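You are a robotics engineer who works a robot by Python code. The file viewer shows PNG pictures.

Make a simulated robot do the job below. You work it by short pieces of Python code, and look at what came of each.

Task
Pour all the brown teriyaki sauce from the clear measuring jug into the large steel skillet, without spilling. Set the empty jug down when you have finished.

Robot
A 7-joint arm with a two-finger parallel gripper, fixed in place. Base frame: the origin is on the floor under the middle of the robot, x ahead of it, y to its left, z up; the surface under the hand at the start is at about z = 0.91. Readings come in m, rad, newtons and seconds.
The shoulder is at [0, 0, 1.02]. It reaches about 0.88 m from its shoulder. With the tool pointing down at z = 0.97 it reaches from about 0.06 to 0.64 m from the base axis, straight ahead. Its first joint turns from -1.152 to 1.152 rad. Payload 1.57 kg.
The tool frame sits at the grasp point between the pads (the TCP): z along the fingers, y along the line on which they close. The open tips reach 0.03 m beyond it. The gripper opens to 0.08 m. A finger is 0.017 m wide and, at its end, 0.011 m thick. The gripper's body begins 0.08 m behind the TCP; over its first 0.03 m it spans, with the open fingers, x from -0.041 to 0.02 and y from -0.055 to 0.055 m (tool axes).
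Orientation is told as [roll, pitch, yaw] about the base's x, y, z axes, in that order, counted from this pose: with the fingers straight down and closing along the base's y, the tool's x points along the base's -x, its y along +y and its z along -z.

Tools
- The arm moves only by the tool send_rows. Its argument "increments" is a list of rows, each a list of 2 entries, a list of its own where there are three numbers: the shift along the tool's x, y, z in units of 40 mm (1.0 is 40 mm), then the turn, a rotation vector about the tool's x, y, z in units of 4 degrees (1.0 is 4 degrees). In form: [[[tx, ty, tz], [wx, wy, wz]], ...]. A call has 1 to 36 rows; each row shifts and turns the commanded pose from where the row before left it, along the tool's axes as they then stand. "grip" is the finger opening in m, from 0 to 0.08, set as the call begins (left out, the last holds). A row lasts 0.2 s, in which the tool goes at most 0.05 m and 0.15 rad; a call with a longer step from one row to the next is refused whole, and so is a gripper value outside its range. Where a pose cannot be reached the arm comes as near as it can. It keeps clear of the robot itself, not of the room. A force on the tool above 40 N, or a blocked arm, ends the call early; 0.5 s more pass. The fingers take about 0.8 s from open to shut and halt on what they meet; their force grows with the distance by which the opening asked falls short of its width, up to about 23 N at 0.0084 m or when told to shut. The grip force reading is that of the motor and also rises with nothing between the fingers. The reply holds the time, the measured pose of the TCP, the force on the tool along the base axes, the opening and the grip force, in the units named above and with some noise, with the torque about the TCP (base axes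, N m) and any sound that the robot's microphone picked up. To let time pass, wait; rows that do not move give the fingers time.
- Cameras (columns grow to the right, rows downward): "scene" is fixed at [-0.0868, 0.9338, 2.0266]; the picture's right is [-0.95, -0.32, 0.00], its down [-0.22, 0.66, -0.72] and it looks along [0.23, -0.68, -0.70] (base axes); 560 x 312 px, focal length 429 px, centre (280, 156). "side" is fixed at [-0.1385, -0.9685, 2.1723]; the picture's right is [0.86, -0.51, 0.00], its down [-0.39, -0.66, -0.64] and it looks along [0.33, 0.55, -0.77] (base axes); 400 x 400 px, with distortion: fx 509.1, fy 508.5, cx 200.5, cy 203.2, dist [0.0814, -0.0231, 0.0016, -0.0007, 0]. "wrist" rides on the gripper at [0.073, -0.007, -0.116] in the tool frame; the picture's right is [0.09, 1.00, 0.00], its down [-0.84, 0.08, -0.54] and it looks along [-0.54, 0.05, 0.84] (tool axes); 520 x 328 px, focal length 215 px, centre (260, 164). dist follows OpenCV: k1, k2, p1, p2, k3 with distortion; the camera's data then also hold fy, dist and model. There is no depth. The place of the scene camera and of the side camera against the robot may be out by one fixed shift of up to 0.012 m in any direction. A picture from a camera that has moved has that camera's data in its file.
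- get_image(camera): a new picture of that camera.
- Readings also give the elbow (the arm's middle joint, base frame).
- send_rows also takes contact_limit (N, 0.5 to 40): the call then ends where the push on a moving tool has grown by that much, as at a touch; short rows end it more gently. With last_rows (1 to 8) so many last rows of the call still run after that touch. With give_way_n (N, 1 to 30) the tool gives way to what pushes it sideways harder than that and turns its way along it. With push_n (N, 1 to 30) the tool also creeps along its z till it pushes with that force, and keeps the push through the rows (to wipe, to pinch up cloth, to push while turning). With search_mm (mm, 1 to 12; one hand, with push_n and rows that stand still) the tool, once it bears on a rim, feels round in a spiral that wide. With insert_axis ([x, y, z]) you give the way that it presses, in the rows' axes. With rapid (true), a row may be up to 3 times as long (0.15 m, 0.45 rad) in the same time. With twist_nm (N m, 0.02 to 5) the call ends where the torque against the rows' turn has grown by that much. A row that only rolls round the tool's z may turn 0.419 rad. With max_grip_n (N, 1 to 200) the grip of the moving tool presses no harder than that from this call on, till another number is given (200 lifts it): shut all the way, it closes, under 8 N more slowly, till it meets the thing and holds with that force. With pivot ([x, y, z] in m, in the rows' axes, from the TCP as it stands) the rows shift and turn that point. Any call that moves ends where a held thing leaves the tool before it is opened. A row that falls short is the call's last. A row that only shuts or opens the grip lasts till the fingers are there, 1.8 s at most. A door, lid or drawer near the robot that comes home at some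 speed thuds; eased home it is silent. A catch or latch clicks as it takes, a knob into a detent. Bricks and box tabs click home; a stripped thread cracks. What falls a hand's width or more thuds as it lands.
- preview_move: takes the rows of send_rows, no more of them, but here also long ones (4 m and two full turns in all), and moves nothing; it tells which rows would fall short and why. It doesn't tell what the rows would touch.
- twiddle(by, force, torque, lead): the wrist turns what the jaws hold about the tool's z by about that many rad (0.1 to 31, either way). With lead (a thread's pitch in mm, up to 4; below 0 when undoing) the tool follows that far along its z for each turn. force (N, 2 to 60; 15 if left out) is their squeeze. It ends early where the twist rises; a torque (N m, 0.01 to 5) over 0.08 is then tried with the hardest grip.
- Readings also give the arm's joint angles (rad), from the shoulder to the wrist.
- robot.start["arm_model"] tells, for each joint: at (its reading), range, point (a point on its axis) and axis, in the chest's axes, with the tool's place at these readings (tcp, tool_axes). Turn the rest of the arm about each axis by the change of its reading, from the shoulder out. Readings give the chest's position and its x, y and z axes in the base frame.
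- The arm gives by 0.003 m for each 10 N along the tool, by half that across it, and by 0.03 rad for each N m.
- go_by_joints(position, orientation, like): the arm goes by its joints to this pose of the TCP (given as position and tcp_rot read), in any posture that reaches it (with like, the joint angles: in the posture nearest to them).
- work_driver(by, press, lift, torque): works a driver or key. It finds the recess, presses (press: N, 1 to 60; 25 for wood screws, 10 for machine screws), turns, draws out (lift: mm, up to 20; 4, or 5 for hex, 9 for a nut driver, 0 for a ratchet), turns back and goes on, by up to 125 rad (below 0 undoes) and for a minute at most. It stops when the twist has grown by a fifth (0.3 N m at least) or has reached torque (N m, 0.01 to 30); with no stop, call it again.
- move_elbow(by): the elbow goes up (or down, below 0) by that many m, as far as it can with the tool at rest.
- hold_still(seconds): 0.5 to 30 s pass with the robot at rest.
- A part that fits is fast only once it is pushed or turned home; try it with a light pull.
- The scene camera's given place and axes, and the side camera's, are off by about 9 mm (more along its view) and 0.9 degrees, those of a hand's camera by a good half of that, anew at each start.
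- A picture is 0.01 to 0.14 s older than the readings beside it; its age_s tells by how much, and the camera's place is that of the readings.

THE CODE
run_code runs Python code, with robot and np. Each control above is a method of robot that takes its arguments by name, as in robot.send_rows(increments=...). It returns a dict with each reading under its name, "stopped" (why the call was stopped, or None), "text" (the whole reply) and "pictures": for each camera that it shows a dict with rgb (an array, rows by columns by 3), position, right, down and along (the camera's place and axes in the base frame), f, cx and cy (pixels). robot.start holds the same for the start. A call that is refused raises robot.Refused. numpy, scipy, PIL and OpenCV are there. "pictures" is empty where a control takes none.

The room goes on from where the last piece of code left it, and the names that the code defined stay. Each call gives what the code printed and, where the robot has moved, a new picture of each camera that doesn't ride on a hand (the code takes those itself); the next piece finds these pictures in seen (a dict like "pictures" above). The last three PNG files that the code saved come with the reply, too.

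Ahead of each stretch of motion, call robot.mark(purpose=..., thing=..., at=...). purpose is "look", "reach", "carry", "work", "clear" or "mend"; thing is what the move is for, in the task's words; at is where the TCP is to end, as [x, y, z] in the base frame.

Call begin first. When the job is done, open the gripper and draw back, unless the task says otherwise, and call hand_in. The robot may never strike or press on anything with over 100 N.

Request:
begin()

```text
The code runs in /workdir/runs/start0.
clock: 0.0
position: [0.3225, 0.1747, 1.2734]
tcp_rot: [-0.001, 0.001, 0.001]
wrist_force: [0.3, 0.0, -0.6]
torque: [-0.01, -0.02, 0.0]
gripper_width: 0.08
finger_force: 0.0
joint angles: [-0.497, 0.326, -0.262, 1.192, 0.0, 1.885, 0.497]
elbow: [0.0863, 0.0487, 1.3783]
chest position: [0.0002, -0.0002, 1.0192]
chest axes: [[1.0, -0.0002, 0.0], [0.0002, 1.0, 0.0], [0.0, 0.0, 1.0]]
at 0 s; pictures: scene, side
```

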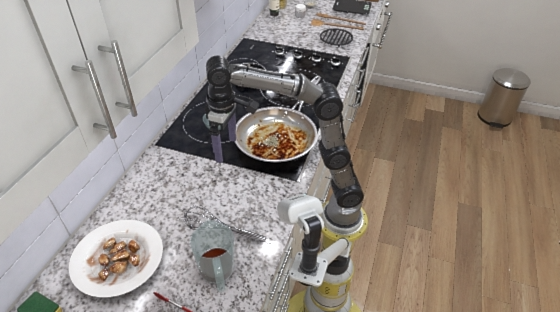

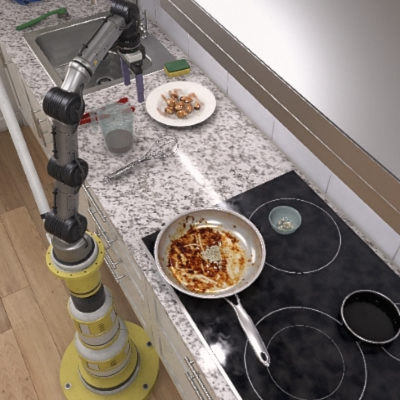

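```python
from PIL import Image
import cv2, json
print({k:v for k,v in robot.start.items() if k!='pictures'})
P={}
for c in ['scene','side','wrist']:
    r=robot.get_image(camera=c)
    P[c]=r['pictures'][c]
    print(c,{k:v for k,v in P[c].items() if k!='rgb'})
def save(p,name,box=None,s=3):
    im=Image.fromarray(p['rgb'] if isinstance(p,dict) else p)
    if box: im=im.crop(box)
    im=im.resize((int(im.width*s),int(im.height*s)),Image.LANCZOS); im.save(name)
save(P['scene'],'scene.png',s=3);save(P['side'],'side.png',s=3);save(P['wrist'],'wrist.png',s=3)
```

```text
{'stopped': None, 'text': 'clock: 0.0\nposition: [0.3225, 0.1747, 1.2734]\ntcp_rot: [-0.001, 0.001, 0.001]\nwrist_force: [0.3, 0.0, -0.6]\ntorque: [-0.01, -0.02, 0.0]\ngripper_width: 0.08\nfinger_force: 0.0\njoint angles: [-0.497, 0.326, -0.262, 1.192, 0.0, 1.885, 0.497]\nelbow: [0.0863, 0.0487, 1.3783]\nchest position: [0.0002, -0.0002, 1.0192]\nchest axes: [[1.0, -0.0002, 0.0], [0.0002, 1.0, 0.0], [0.0, 0.0, 1.0]]', 'clock': 0.0, 'position': [0.3225, 0.1747, 1.2734], 'tcp_rot': [-0.001, 0.001, 0.001], 'wrist_force': [0.3, 0.0, -0.6], 'torque': [-0.01, -0.02, 0.0], 'gripper_width': 0.08, 'finger_force': 0.0, 'joint angles': [-0.497, 0.326, -0.262, 1.192, 0.0, 1.885, 0.497], 'elbow': [0.0863, 0.0487, 1.3783], 'chest position': [0.0002, -0.0002, 1.0192], 'chest axes': [[1.0, -0.0002, 0.0], [0.0002, 1.0, 0.0], [0.0, 0.0, 1.0]], 'arm_model': {'at': [-0.49742, 0.32655, -0.26232, 1.19223, 0.0, 1.88496, 0.49742], 'range': [[-1.11701, 1.11701], [-1.46608, 2.05949], [-0.45379, 1.65806], [0.03491, 2.56563], [-2.86234, 2.86234], [-2.00713, 2.00713], [-3.00197, 3.00197]], 'point': [[0.0, 0.0, -0.118], [0.0, 0.0, 0.0], [0.0521, 0.0283, 0.175], [0.0877, 0.0476, 0.3576], [0.1575, 0.0855, 0.4136], [0.3226, 0.1751, 0.4747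], [0.3226, 0.1751, 0.4087]], 'axis': [[0.0, 0.0, -1.0], [-0.4771, 0.8789, 0.0], [-0.4771, 0.8789, 0.0], [-0.4771, 0.8789, 0.0], [0.8358, 0.4537, 0.3092], [-0.4771, 0.8789, 0.0], [0.0001, 0.0001, -1.0]], 'slides': [False, False, False, False, False, False, False], 'tcp': [0.3226, 0.1751, 0.2537], 'tool_axes': [[-1.0, 0.0001, -0.0001], [0.0001, 1.0, 0.0001], [0.0001, 0.0001, -1.0]]}}
scene {'position': array([-0.0868,  0.9338,  2.0266]), 'right': array([-0.9468, -0.3218,  0.    ]), 'down': array([-0.2249,  0.6618, -0.7151]), 'along': array([ 0.2301, -0.6771, -0.699 ]), 'f': 428.6, 'cx': 280.0, 'cy': 156.0, 'age_s': 0.1}
side {'position': array([-0.1385, -0.9685,  2.1723]), 'right': array([ 0.8585, -0.5129,  0.    ]), 'down': array([-0.3923, -0.6567, -0.6441]), 'along': array([ 0.3303,  0.5529, -0.765 ]), 'f': 509.1, 'cx': 200.5, 'cy': 203.2, 'fy': 508.5, 'dist': array([ 0.0814, -0.0231,  0.0016, -0.0007,  0.    ]), 'model': 'radial', 'age_s': 0.083}
wrist {'position': array([0.2484, 0.169 , 1.3903]), 'right': array([-0.0927,  0.9957, -0.001 ]), 'down': array([0.837 , 0.0785, 0.5415]), 'along': array([ 0.5393,  0.0493, -0.8407]), 'f': 215.4, 'cx': 260.0, 'cy': 164.0, 'age_s': 0.028}
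at 0 s; pictures: scene.png, side.png, wrist.png
```

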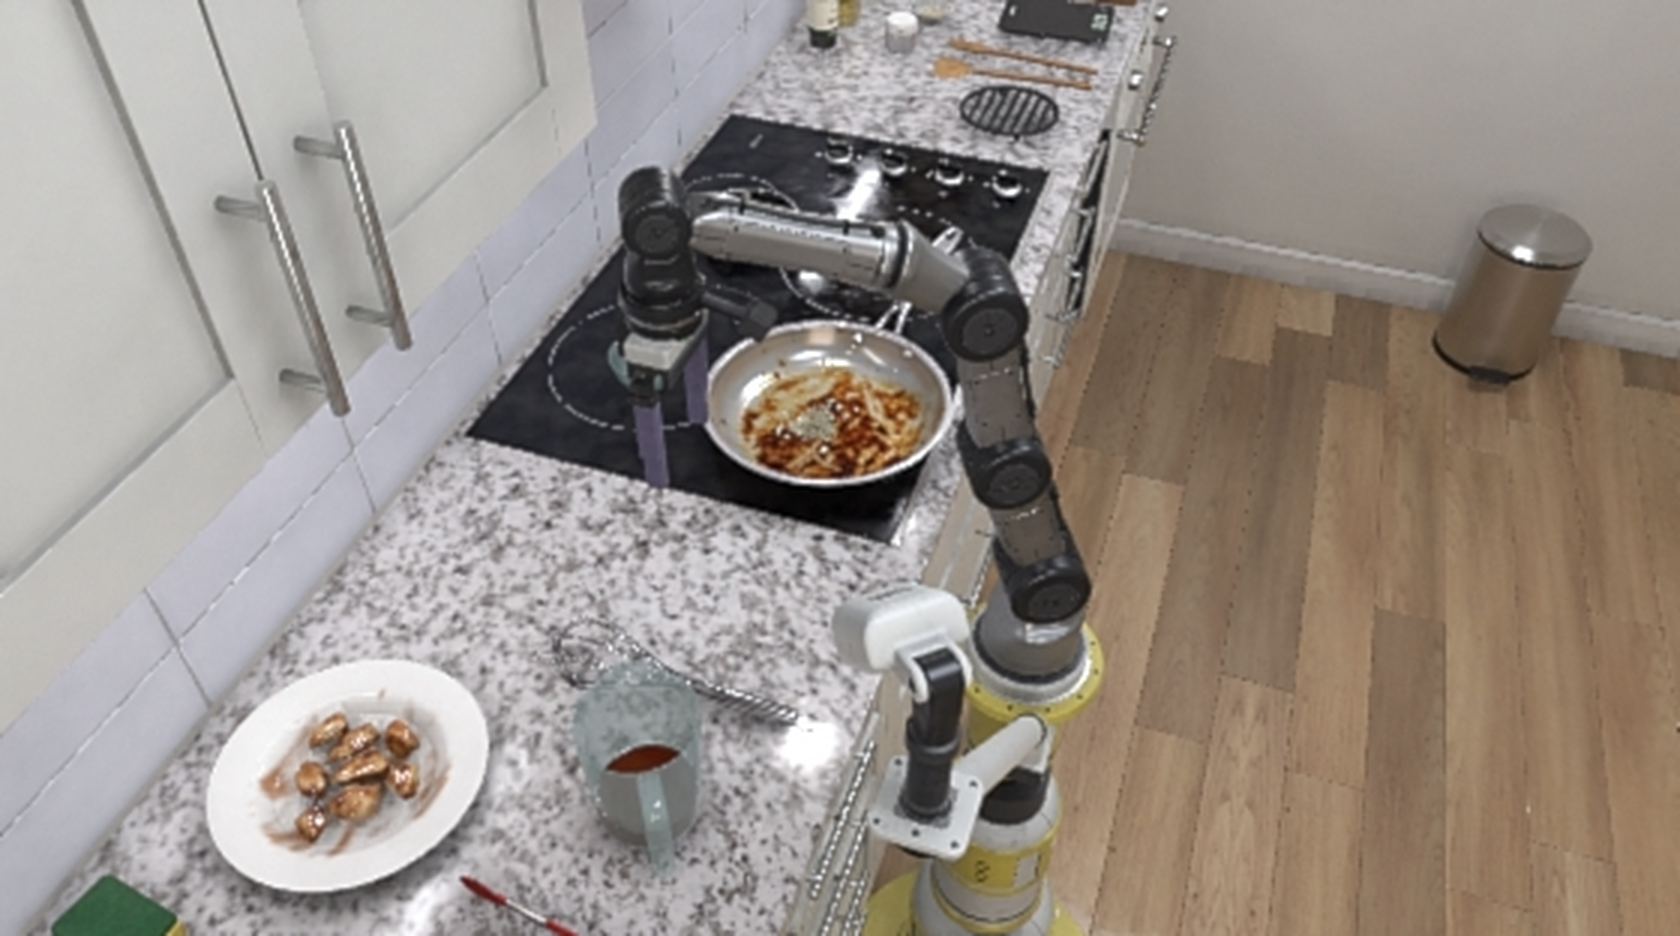

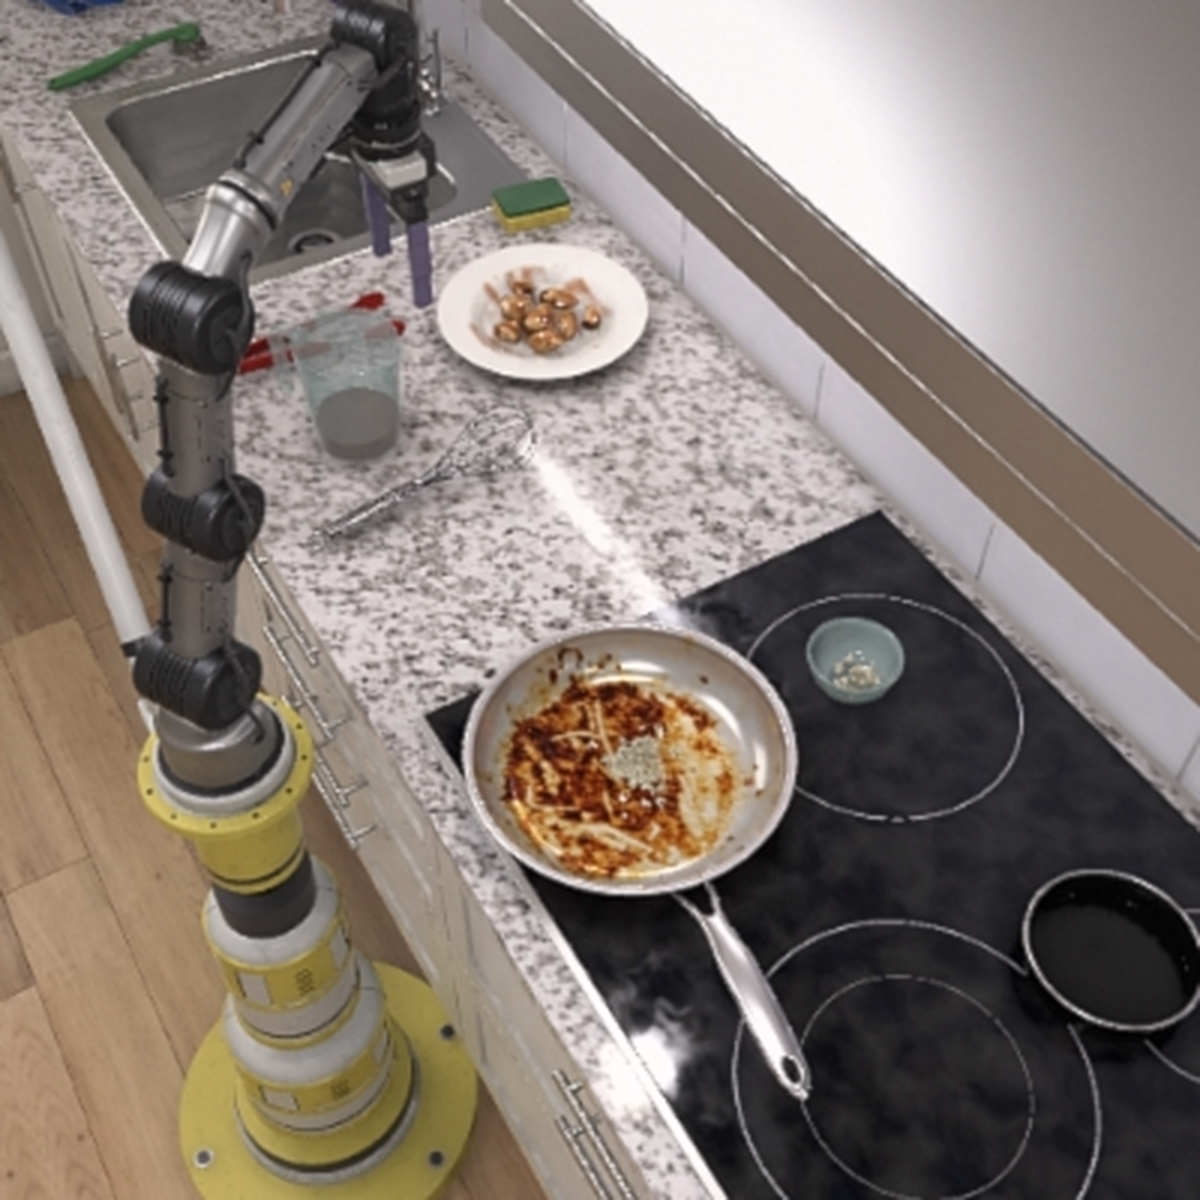

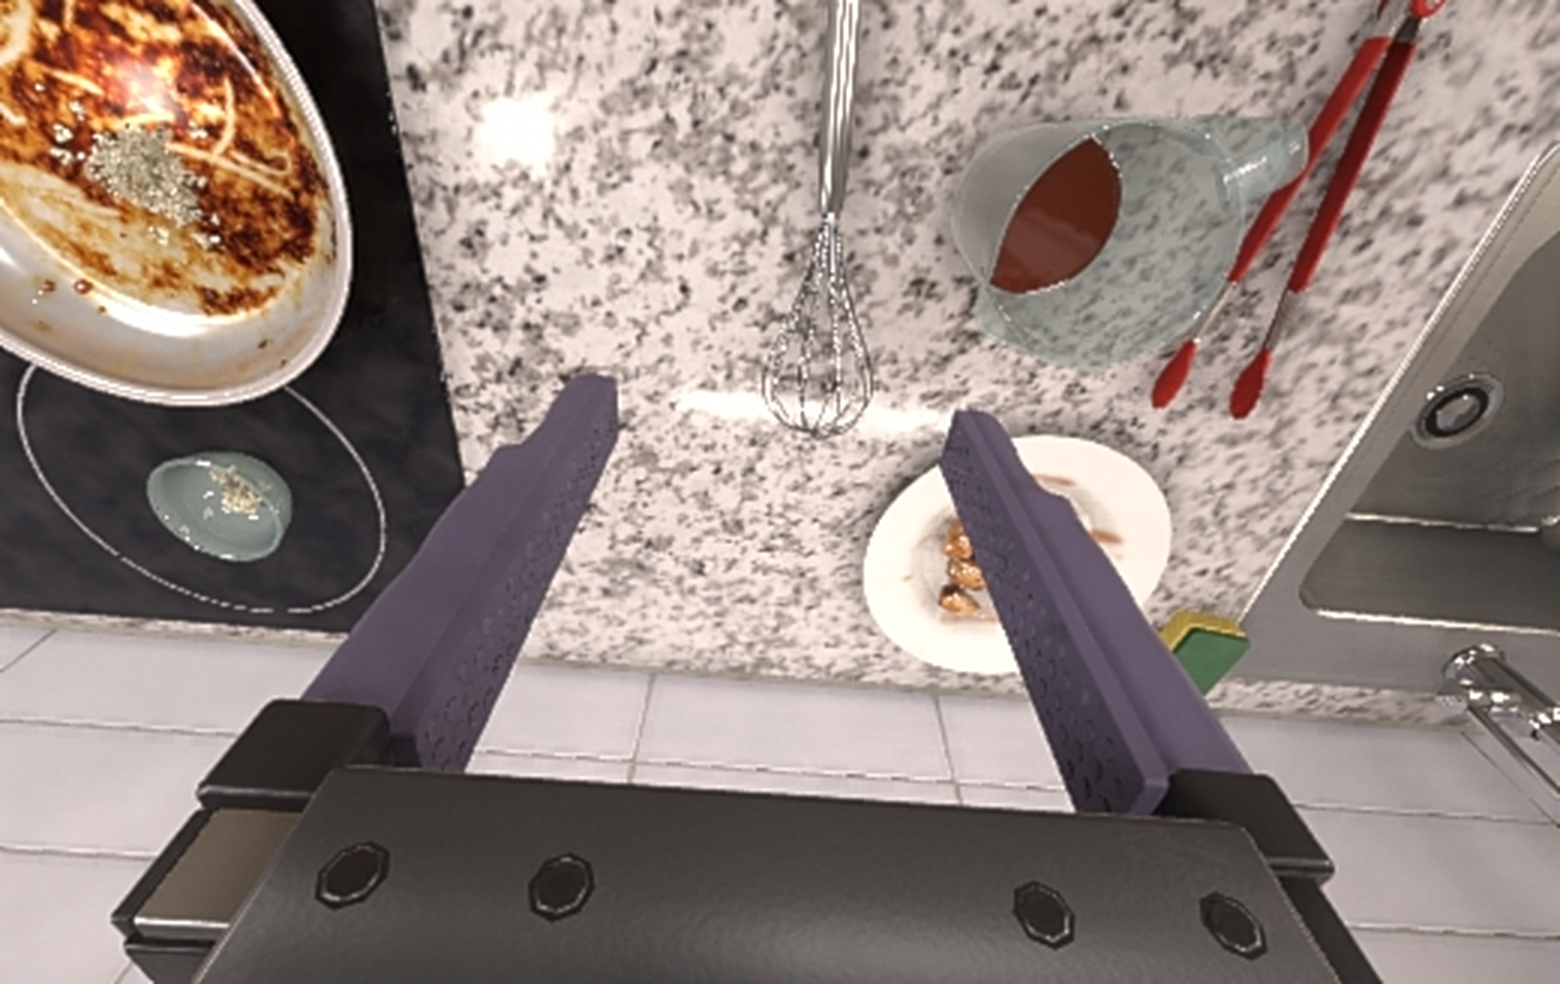

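```python
def avg(c,n=6):
    ims=[]
    for i in range(n):
        p=robot.get_image(camera=c)['pictures'][c]; ims.append(p['rgb'].astype(float))
    p=dict(p); p['rgb']=np.mean(ims,0).round().astype(np.uint8); return p
A={c:avg(c) for c in ['scene','side','wrist']}
def crop(p,name,box,s=8,grid=10,pts=None,lines=None):
    im=Image.fromarray(p['rgb']).crop(box); im=im.resize((im.width*s,im.height*s),Image.BICUBIC)
    a=np.array(im).copy()
    if grid:
        for u in range((box[0]//grid+1)*grid,box[2],grid):
            x=int((u-box[0])*s); cv2.line(a,(x,0),(x,8),(255,255,0),1); cv2.putText(a,str(u),(x-12,22),0,0.4,(0,0,255),1)
        for v in range((box[1]//grid+1)*grid,box[3],grid):
            y=int((v-box[1])*s); cv2.line(a,(0,y),(8,y),(255,255,0),1); cv2.putText(a,str(v),(10,y+4),0,0.4,(0,0,255),1)
    if pts is not None:
        for q in pts:
            cv2.circle(a,(int((q[0]-box[0])*s),int((q[1]-box[1])*s)),2,(255,0,255),-1)
    if lines is not None:
        for L in lines:
            L=((np.array(L)-np.array(box[:2]))*s).astype(np.int32)
            cv2.polylines(a,[L],False,(255,0,255),1,cv2.LINE_AA)
    Image.fromarray(a).save(name)
crop(A['scene'],'a.png',(170,200,260,305),10)
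crop(A['side'],'b.png',(70,85,160,170),12)
crop(A['wrist'],'c.png',(305,20,455,140),9)
```

```text
at 0 s; pictures: a.png, b.png, c.png
```

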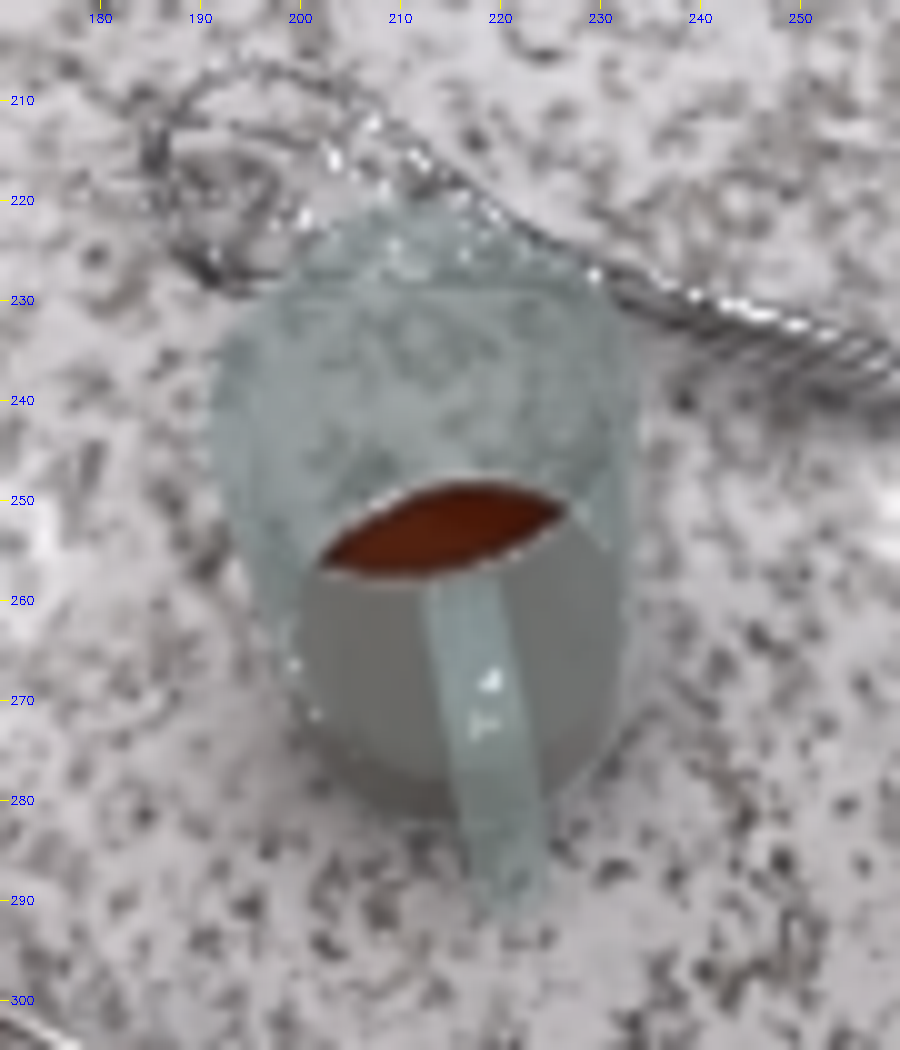

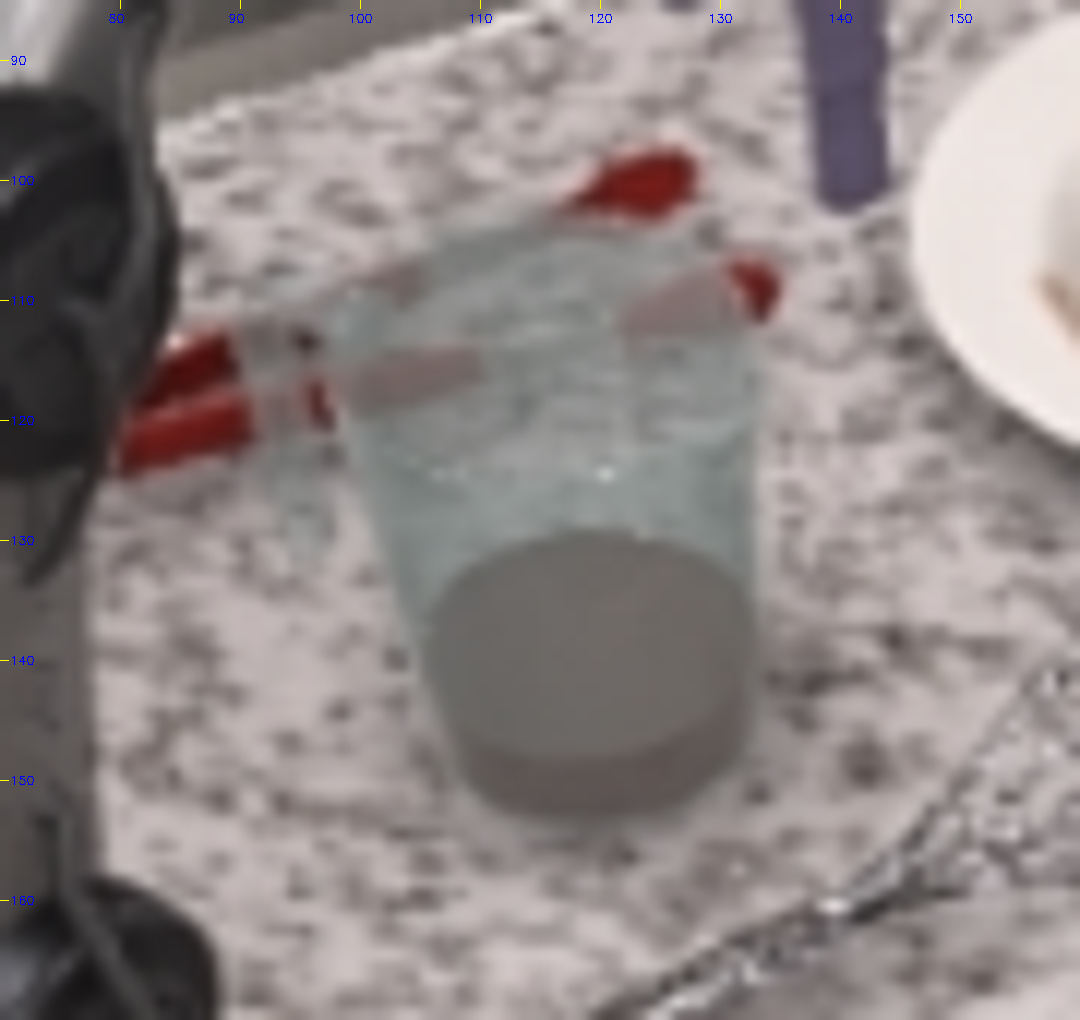

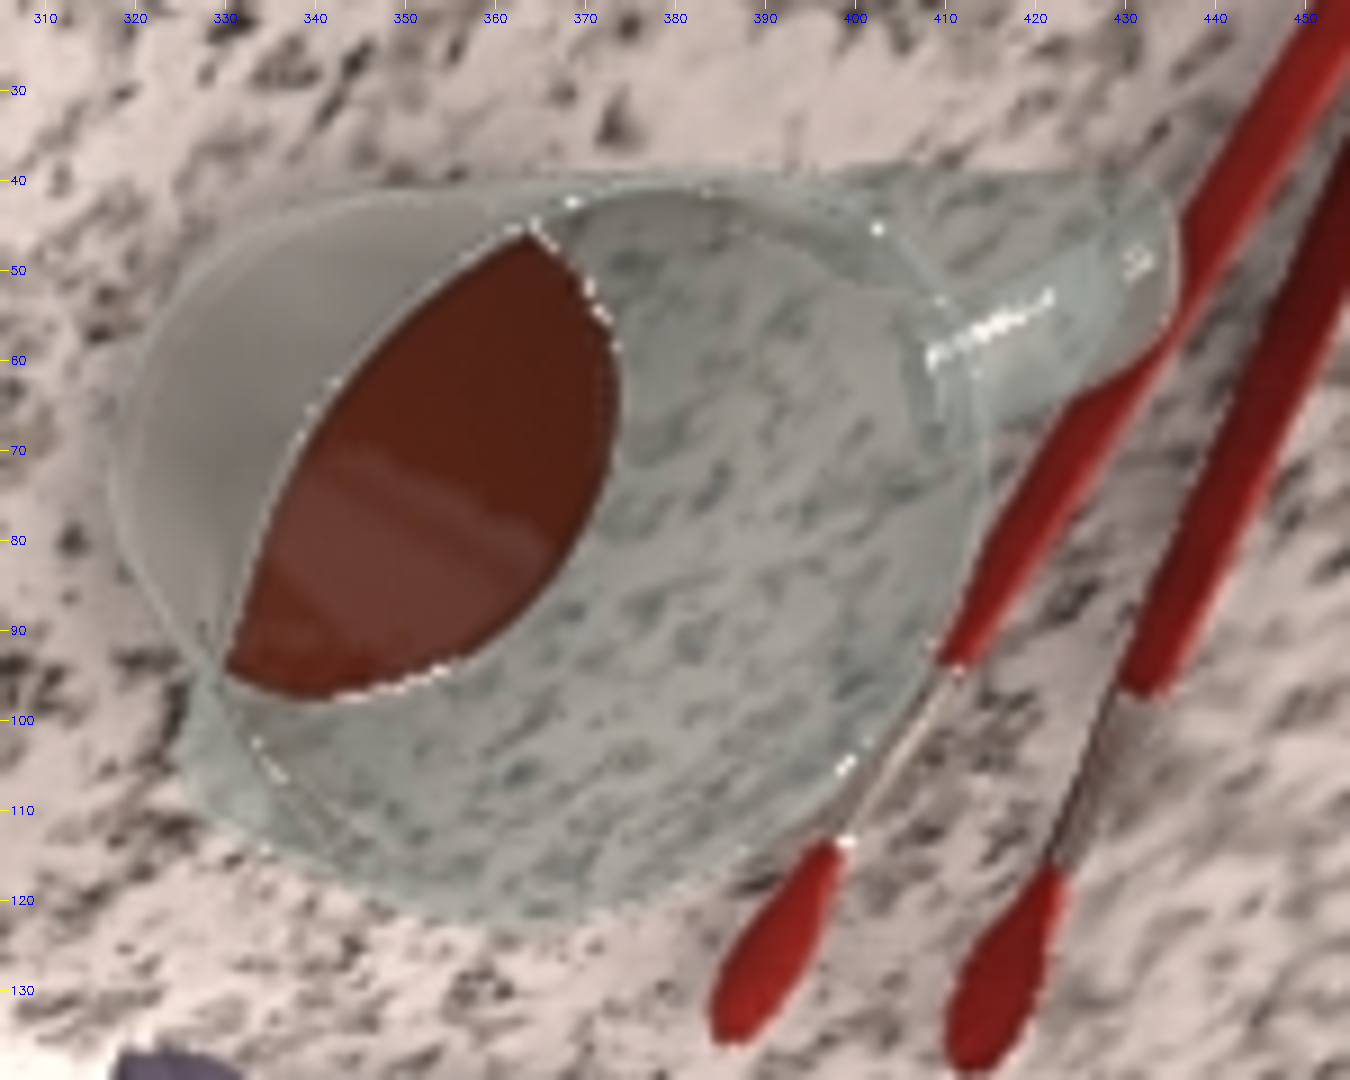

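```python
from scipy.spatial.transform import Rotation as Rot
from scipy.optimize import least_squares
def camR(p): return np.array([p['right'],p['down'],p['along']])
def proj(p,X):
    X=np.atleast_2d(X).astype(float); c=(X-p['position'])@camR(p).T
    x=c[:,0]/c[:,2]; y=c[:,1]/c[:,2]
    if 'dist' in p:
        k1,k2,p1,p2,k3=p['dist']; r2=x*x+y*y; k=1+k1*r2+k2*r2**2+k3*r2**3
        x,y=x*k+2*p1*x*y+p2*(r2+2*x*x), y*k+p1*(r2+2*y*y)+2*p2*x*y
    return np.stack([p['f']*x+p['cx'],p.get('fy',p['f'])*y+p['cy']],1)
def ray(p,uv):
    uv=np.atleast_2d(uv).astype(float)
    if 'dist' in p:
        K=np.array([[p['f'],0,p['cx']],[0,p['fy'],p['cy']],[0,0,1]])
        xy=cv2.undistortPoints(uv.reshape(-1,1,2),K,np.array(p['dist'])).reshape(-1,2)
    else: xy=(uv-[p['cx'],p['cy']])/p['f']
    d=np.c_[xy,np.ones(len(xy))]@camR(p); return d/np.linalg.norm(d,axis=1)[:,None]
def onz(p,uv,z):
    d=ray(p,uv); return p['position']+d*((z-p['position'][2])/d[:,2])[:,None]
def tri(obs):
    M=np.zeros((3,3));b=np.zeros(3)
    for p,uv in obs:
        d=ray(p,uv)[0]; Q=np.eye(3)-np.outer(d,d); M+=Q; b+=Q@p['position']
    X=np.linalg.solve(M,b); return X,[ (proj(p,X)[0]-uv).round(1) for p,uv in obs]
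def rect(p,z=0.91,x0=0.05,x1=0.85,y0=-0.6,y1=0.7,res=0.001):
    # picture: up = +x, left=+y
    xs=np.arange(x1,x0,-res); ys=np.arange(y1,y0,-res)
    Y,X=np.meshgrid(ys,xs); uv=proj(p,np.c_[X.ravel(),Y.ravel(),np.full(X.size,z)])-0.5
    return cv2.remap(p['rgb'],uv[:,0].reshape(X.shape).astype(np.float32),uv[:,1].reshape(X.shape).astype(np.float32),cv2.INTER_CUBIC)
RR={c:rect(A[c]) for c in A}
for c,n in zip(RR,'abc'): Image.fromarray(RR[c]).save(n+'.png')
```

```text
at 0 s; pictures: a.png, b.png, c.png
```

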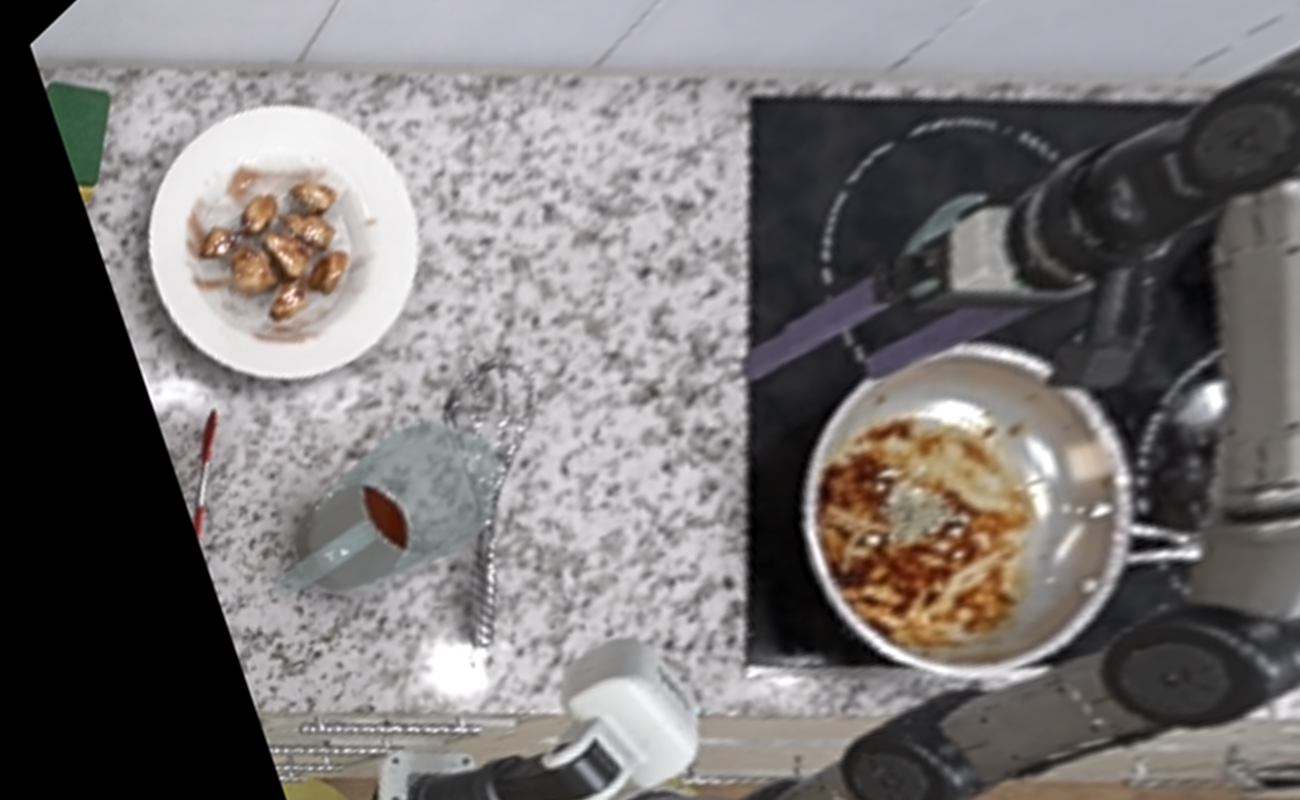

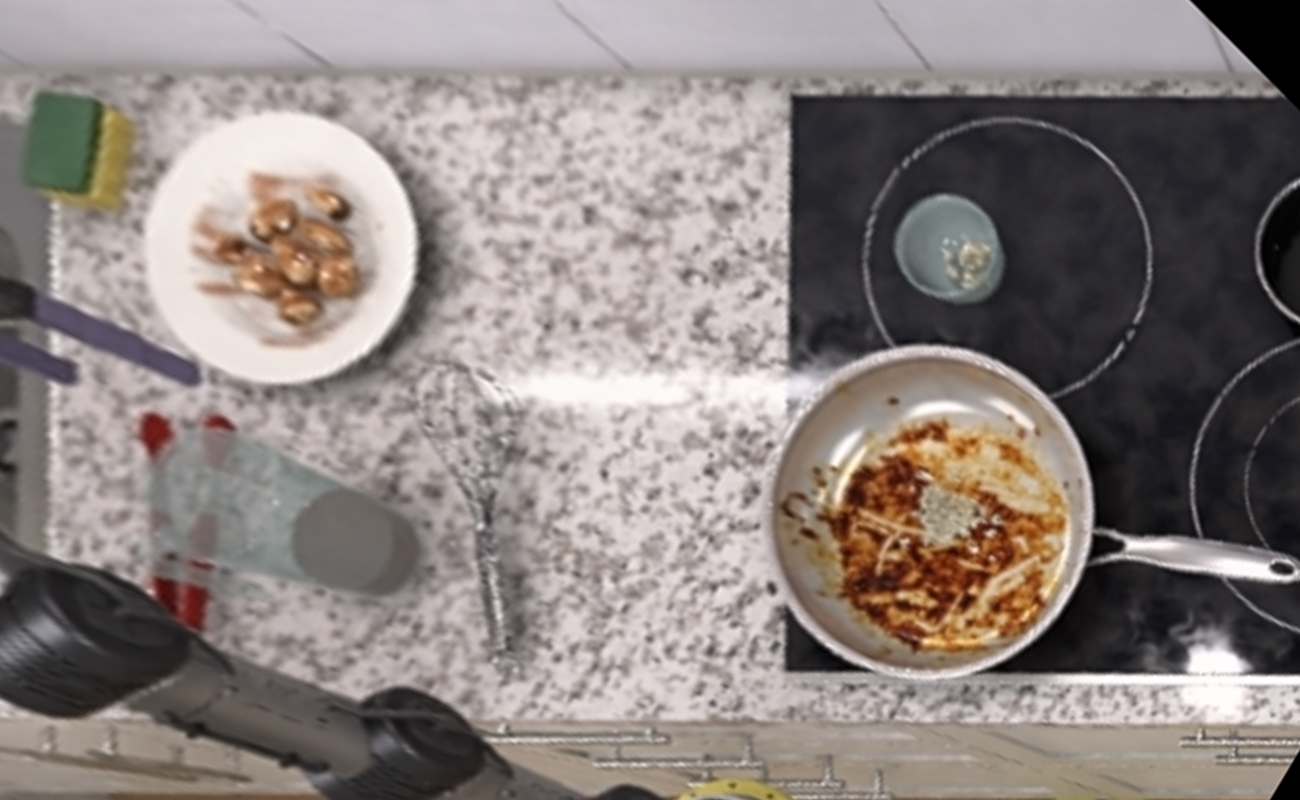

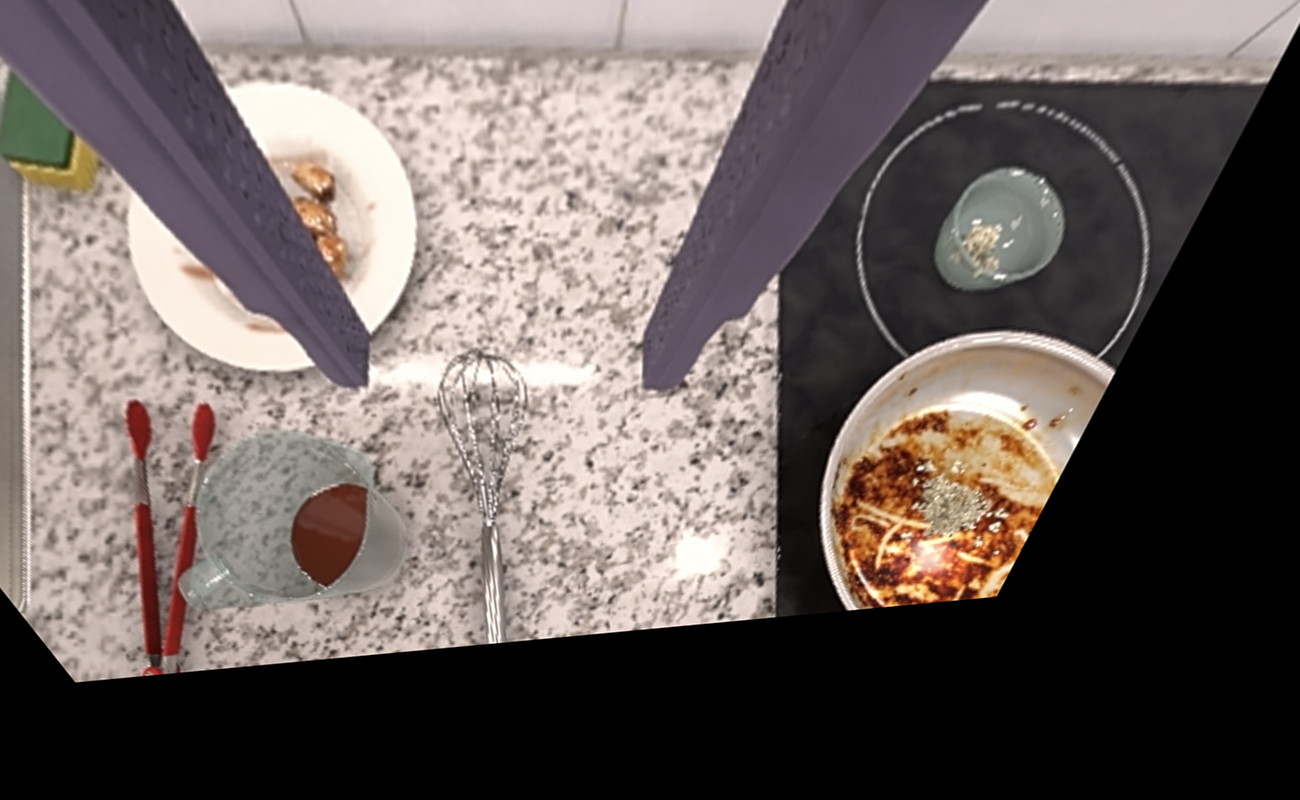

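```python
def prep(a,s=2.0):
    g=cv2.cvtColor(a,cv2.COLOR_RGB2GRAY).astype(np.float32)
    return cv2.GaussianBlur(g,(0,0),s)-cv2.GaussianBlur(g,(0,0),12)
def r2w(u,v,z=0.91): return np.array([0.85-v*0.001,0.7-u*0.001,z])
def match(Ga,Gb,h=32,S=60,step=25,th=0.6):
    out=[]
    for v in range(h+S,Ga.shape[0]-h-S,step):
        for u in range(h+S,Ga.shape[1]-h-S,step):
            t=Ga[v-h:v+h+1,u-h:u+h+1]
            if t.std()<4: continue
            m=cv2.matchTemplate(Gb[v-h-S:v+h+S+1,u-h-S:u+h+S+1],t,cv2.TM_CCOEFF_NORMED)
            _,mx,_,l=cv2.minMaxLoc(m)
            m2=m.copy(); cv2.circle(m2,l,8,-1,-1)
            if mx>th and m2.max()<mx-0.2 and 0<l[0]<2*S and 0<l[1]<2*S:
                x,y=l
                dx=0.5*(m[y,x-1]-m[y,x+1])/(m[y,x-1]-2*mx+m[y,x+1]); dy=0.5*(m[y-1,x]-m[y+1,x])/(m[y-1,x]-2*mx+m[y+1,x])
                out.append((u,v,u+x+dx-S,v+y+dy-S,mx))
    return np.array(out)
G={'scene':prep(RR['scene'],1.5),'side':prep(RR['side'],1.5),'wrist':prep(RR['wrist'],2.5)}
def okc(u,v):
    if u>730 or v>680 or v<100: return False
    if np.hypot(u-280,v-240)<180: return False
    if 100<u<570 and 330<v<700: return False
    return True
MM={}
for a,b in [('wrist','scene'),('wrist','side'),('scene','side')]:
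    m=match(G[a],G[b],h=26,step=18,th=0.55); m=np.array([r for r in m if okc(r[0],r[1])]); MM[a,b]=m
    print(a,b,len(m)); print(np.c_[m[:,:2],m[:,2:4]-m[:,:2],m[:,4]][::max(1,len(m)//15)].round(1))
crop(A['scene'],'a.png',(195,50,270,175),9)
crop(A['side'],'b.png',(95,0,165,110),10)
crop(A['wrist'],'c.png',(150,110,370,200),7)
```

```text
wrist scene 276
[[410.  104.  -17.2  14.4   0.9]
 [428.  122.  -18.   14.3   0.9]
 [482.  140.  -20.6  14.1   1. ]
 [554.  158.  -23.4  13.8   1. ]
 [644.  176.  -26.6  13.6   1. ]
 [500.  212.  -21.6  12.2   1. ]
 [608.  230.  -25.3  12.3   1. ]
 [536.  266.  -22.6  11.3   1. ]
 [482.  302.  -20.6  10.2   1. ]
 [608.  320.  -25.1  10.1   1. ]
 [590.  410.  -25.    7.5   0.9]
 [590.  446.  -24.7   6.8   1. ]
 [590.  482.  -24.9   6.1   1. ]
 [590.  518.  -24.8   5.1   1. ]
 [590.  554.  -24.9   4.2   1. ]
 [662.  590.  -27.5   3.5   0.7]]
wrist side 281
[[410.  104.   20.2  18.5   1. ]
 [428.  122.   20.   17.8   0.9]
 [482.  140.   18.3  17.1   1. ]
 [554.  158.   17.   16.    1. ]
 [644.  176.   15.6  15.2   1. ]
 [464.  212.   18.5  15.6   1. ]
 [536.  230.   17.2  14.7   1. ]
 [644.  248.   14.5  14.    0.9]
 [518.  284.   17.   13.9   1. ]
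 [464.  320.   17.7  13.4   0.9]
 [ 86.  410.   25.4  12.9   0.9]
 [590.  446.   15.   10.7   1. ]
 [ 86.  482.   24.7  11.    1. ]
 [698.  500.   13.6   9.7   1. ]
 [680.  536.   14.    9.9   0.7]
 [572.  590.   14.6   8.8   1. ]]
scene side 351
[[ 8.60e+01  1.04e+02 -6.60e+00  8.80e+00  8.00e-01]
 [ 4.64e+02  1.22e+02  3.91e+01  2.80e+00  1.00e+00]
 [ 5.90e+02  1.40e+02  4.17e+01  1.60e+00  1.00e+00]
 [ 7.16e+02  1.58e+02  4.39e+01  8.00e-01  1.00e+00]
 [ 5.90e+02  1.94e+02  4.16e+01  2.00e+00  1.00e+00]
 [ 4.64e+02  2.30e+02  3.89e+01  3.10e+00  1.00e+00]
 [ 6.08e+02  2.48e+02  4.18e+01  1.90e+00  1.00e+00]
 [ 4.82e+02  2.84e+02  3.88e+01  3.30e+00  1.00e+00]
 [ 6.26e+02  3.02e+02  4.21e+01  2.20e+00  1.00e+00]
 [ 5.90e+02  3.38e+02  4.10e+01  2.60e+00  1.00e+00]
 [ 6.62e+02  3.92e+02  4.39e+01  3.40e+00  8.00e-01]
 [ 7.16e+02  4.46e+02  4.23e+01  2.70e+00  7.00e-01]
 [ 6.80e+02  5.00e+02  4.25e+01  3.90e+00  1.00e+00]
 [ 6.62e+02  5.54e+02  4.22e+01  4.50e+00  1.00e+00]
 [ 6.08e+02  6.08e+02  4.02e+01  5.40e+00  1.00e+00]
 [ 6.62e+02  6.62e+02  4.12e+01  6.30e+00  6.00e-01]]
at 0 s; pictures: a.png, b.png, c.png
```

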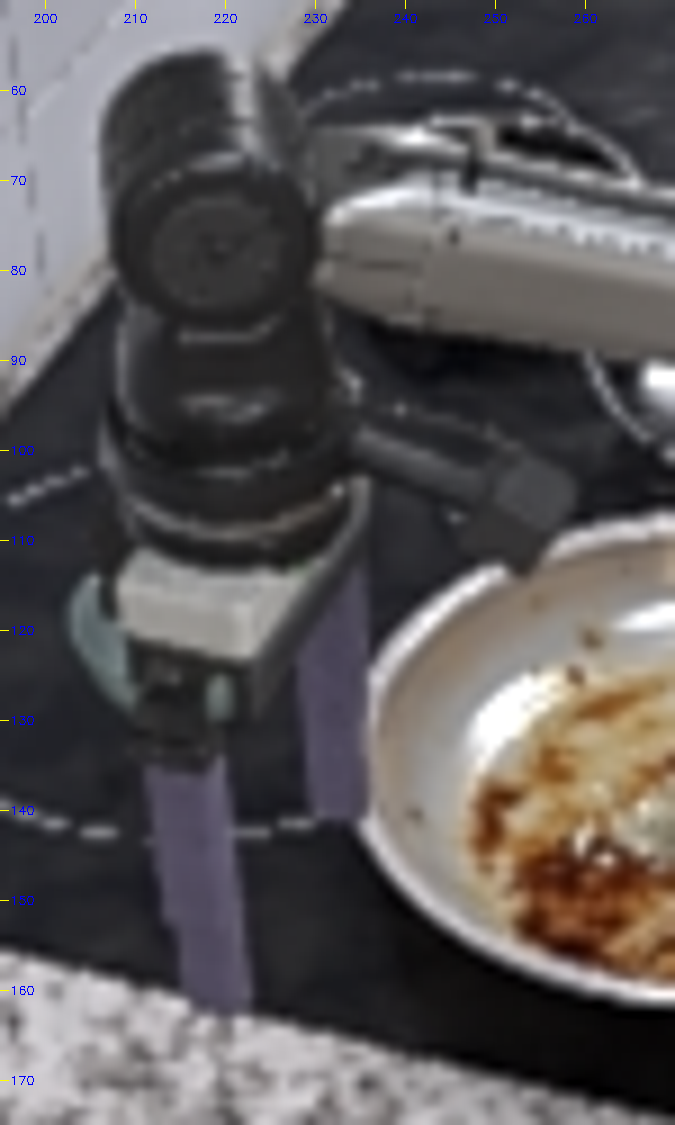

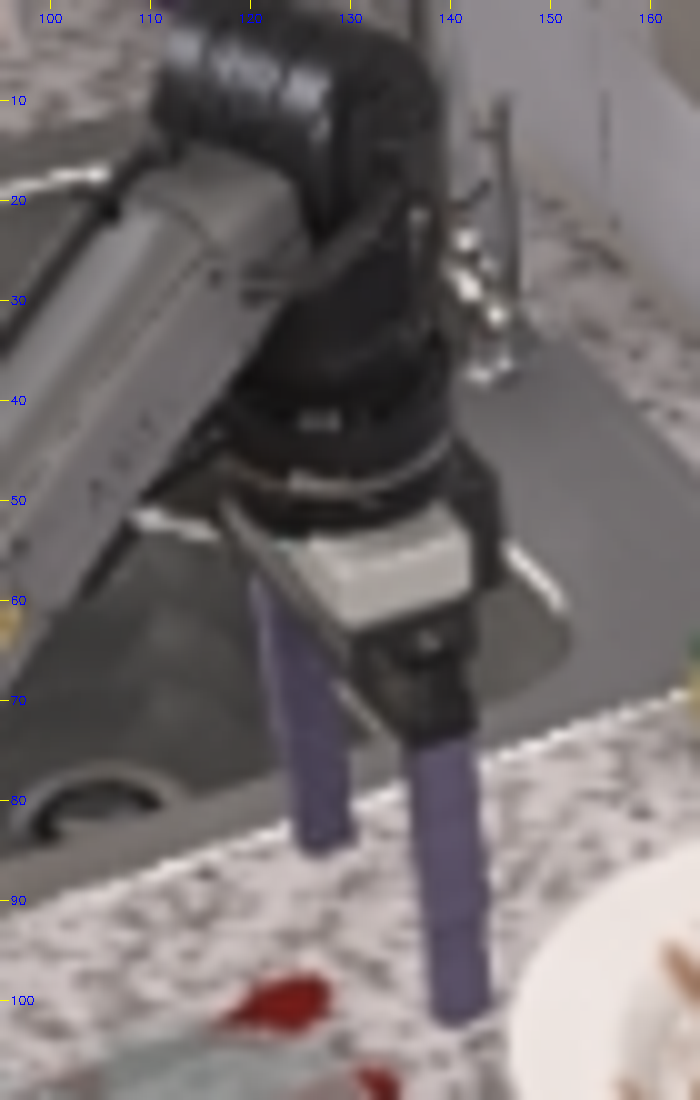

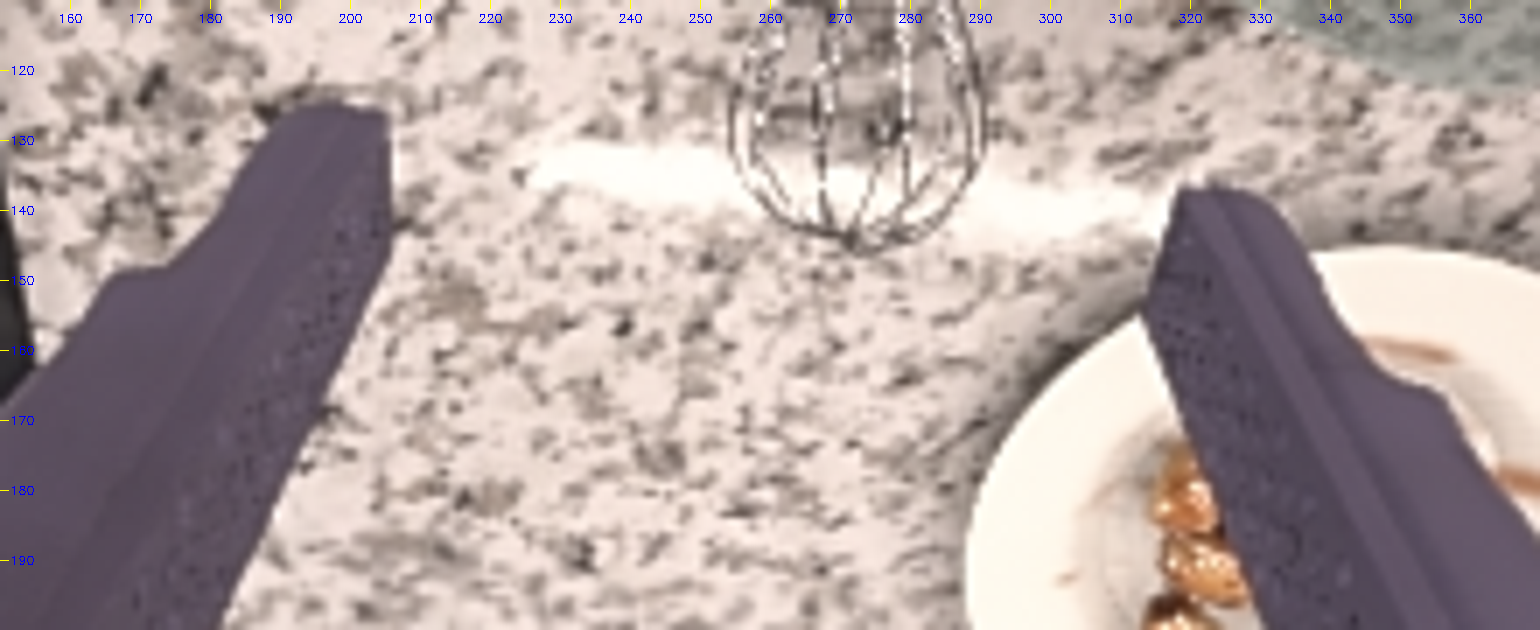

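```python
am=robot.start['arm_model']; CH=np.array(robot.start['chest position'])
def axl(i,a=-0.06,b=0.06): return CH+np.array(am['point'][i])+np.outer([a,0,b],am['axis'][i])
crop(A['scene'],'a.png',(300,75,385,250),7,lines=[proj(A['scene'],axl(i)) for i in (0,1,2,3)])
crop(A['side'],'b.png',(35,200,170,400),7,lines=[proj(A['side'],axl(0,-0.1,0.9))])
```

```text
at 0 s; pictures: a.png, b.png
```

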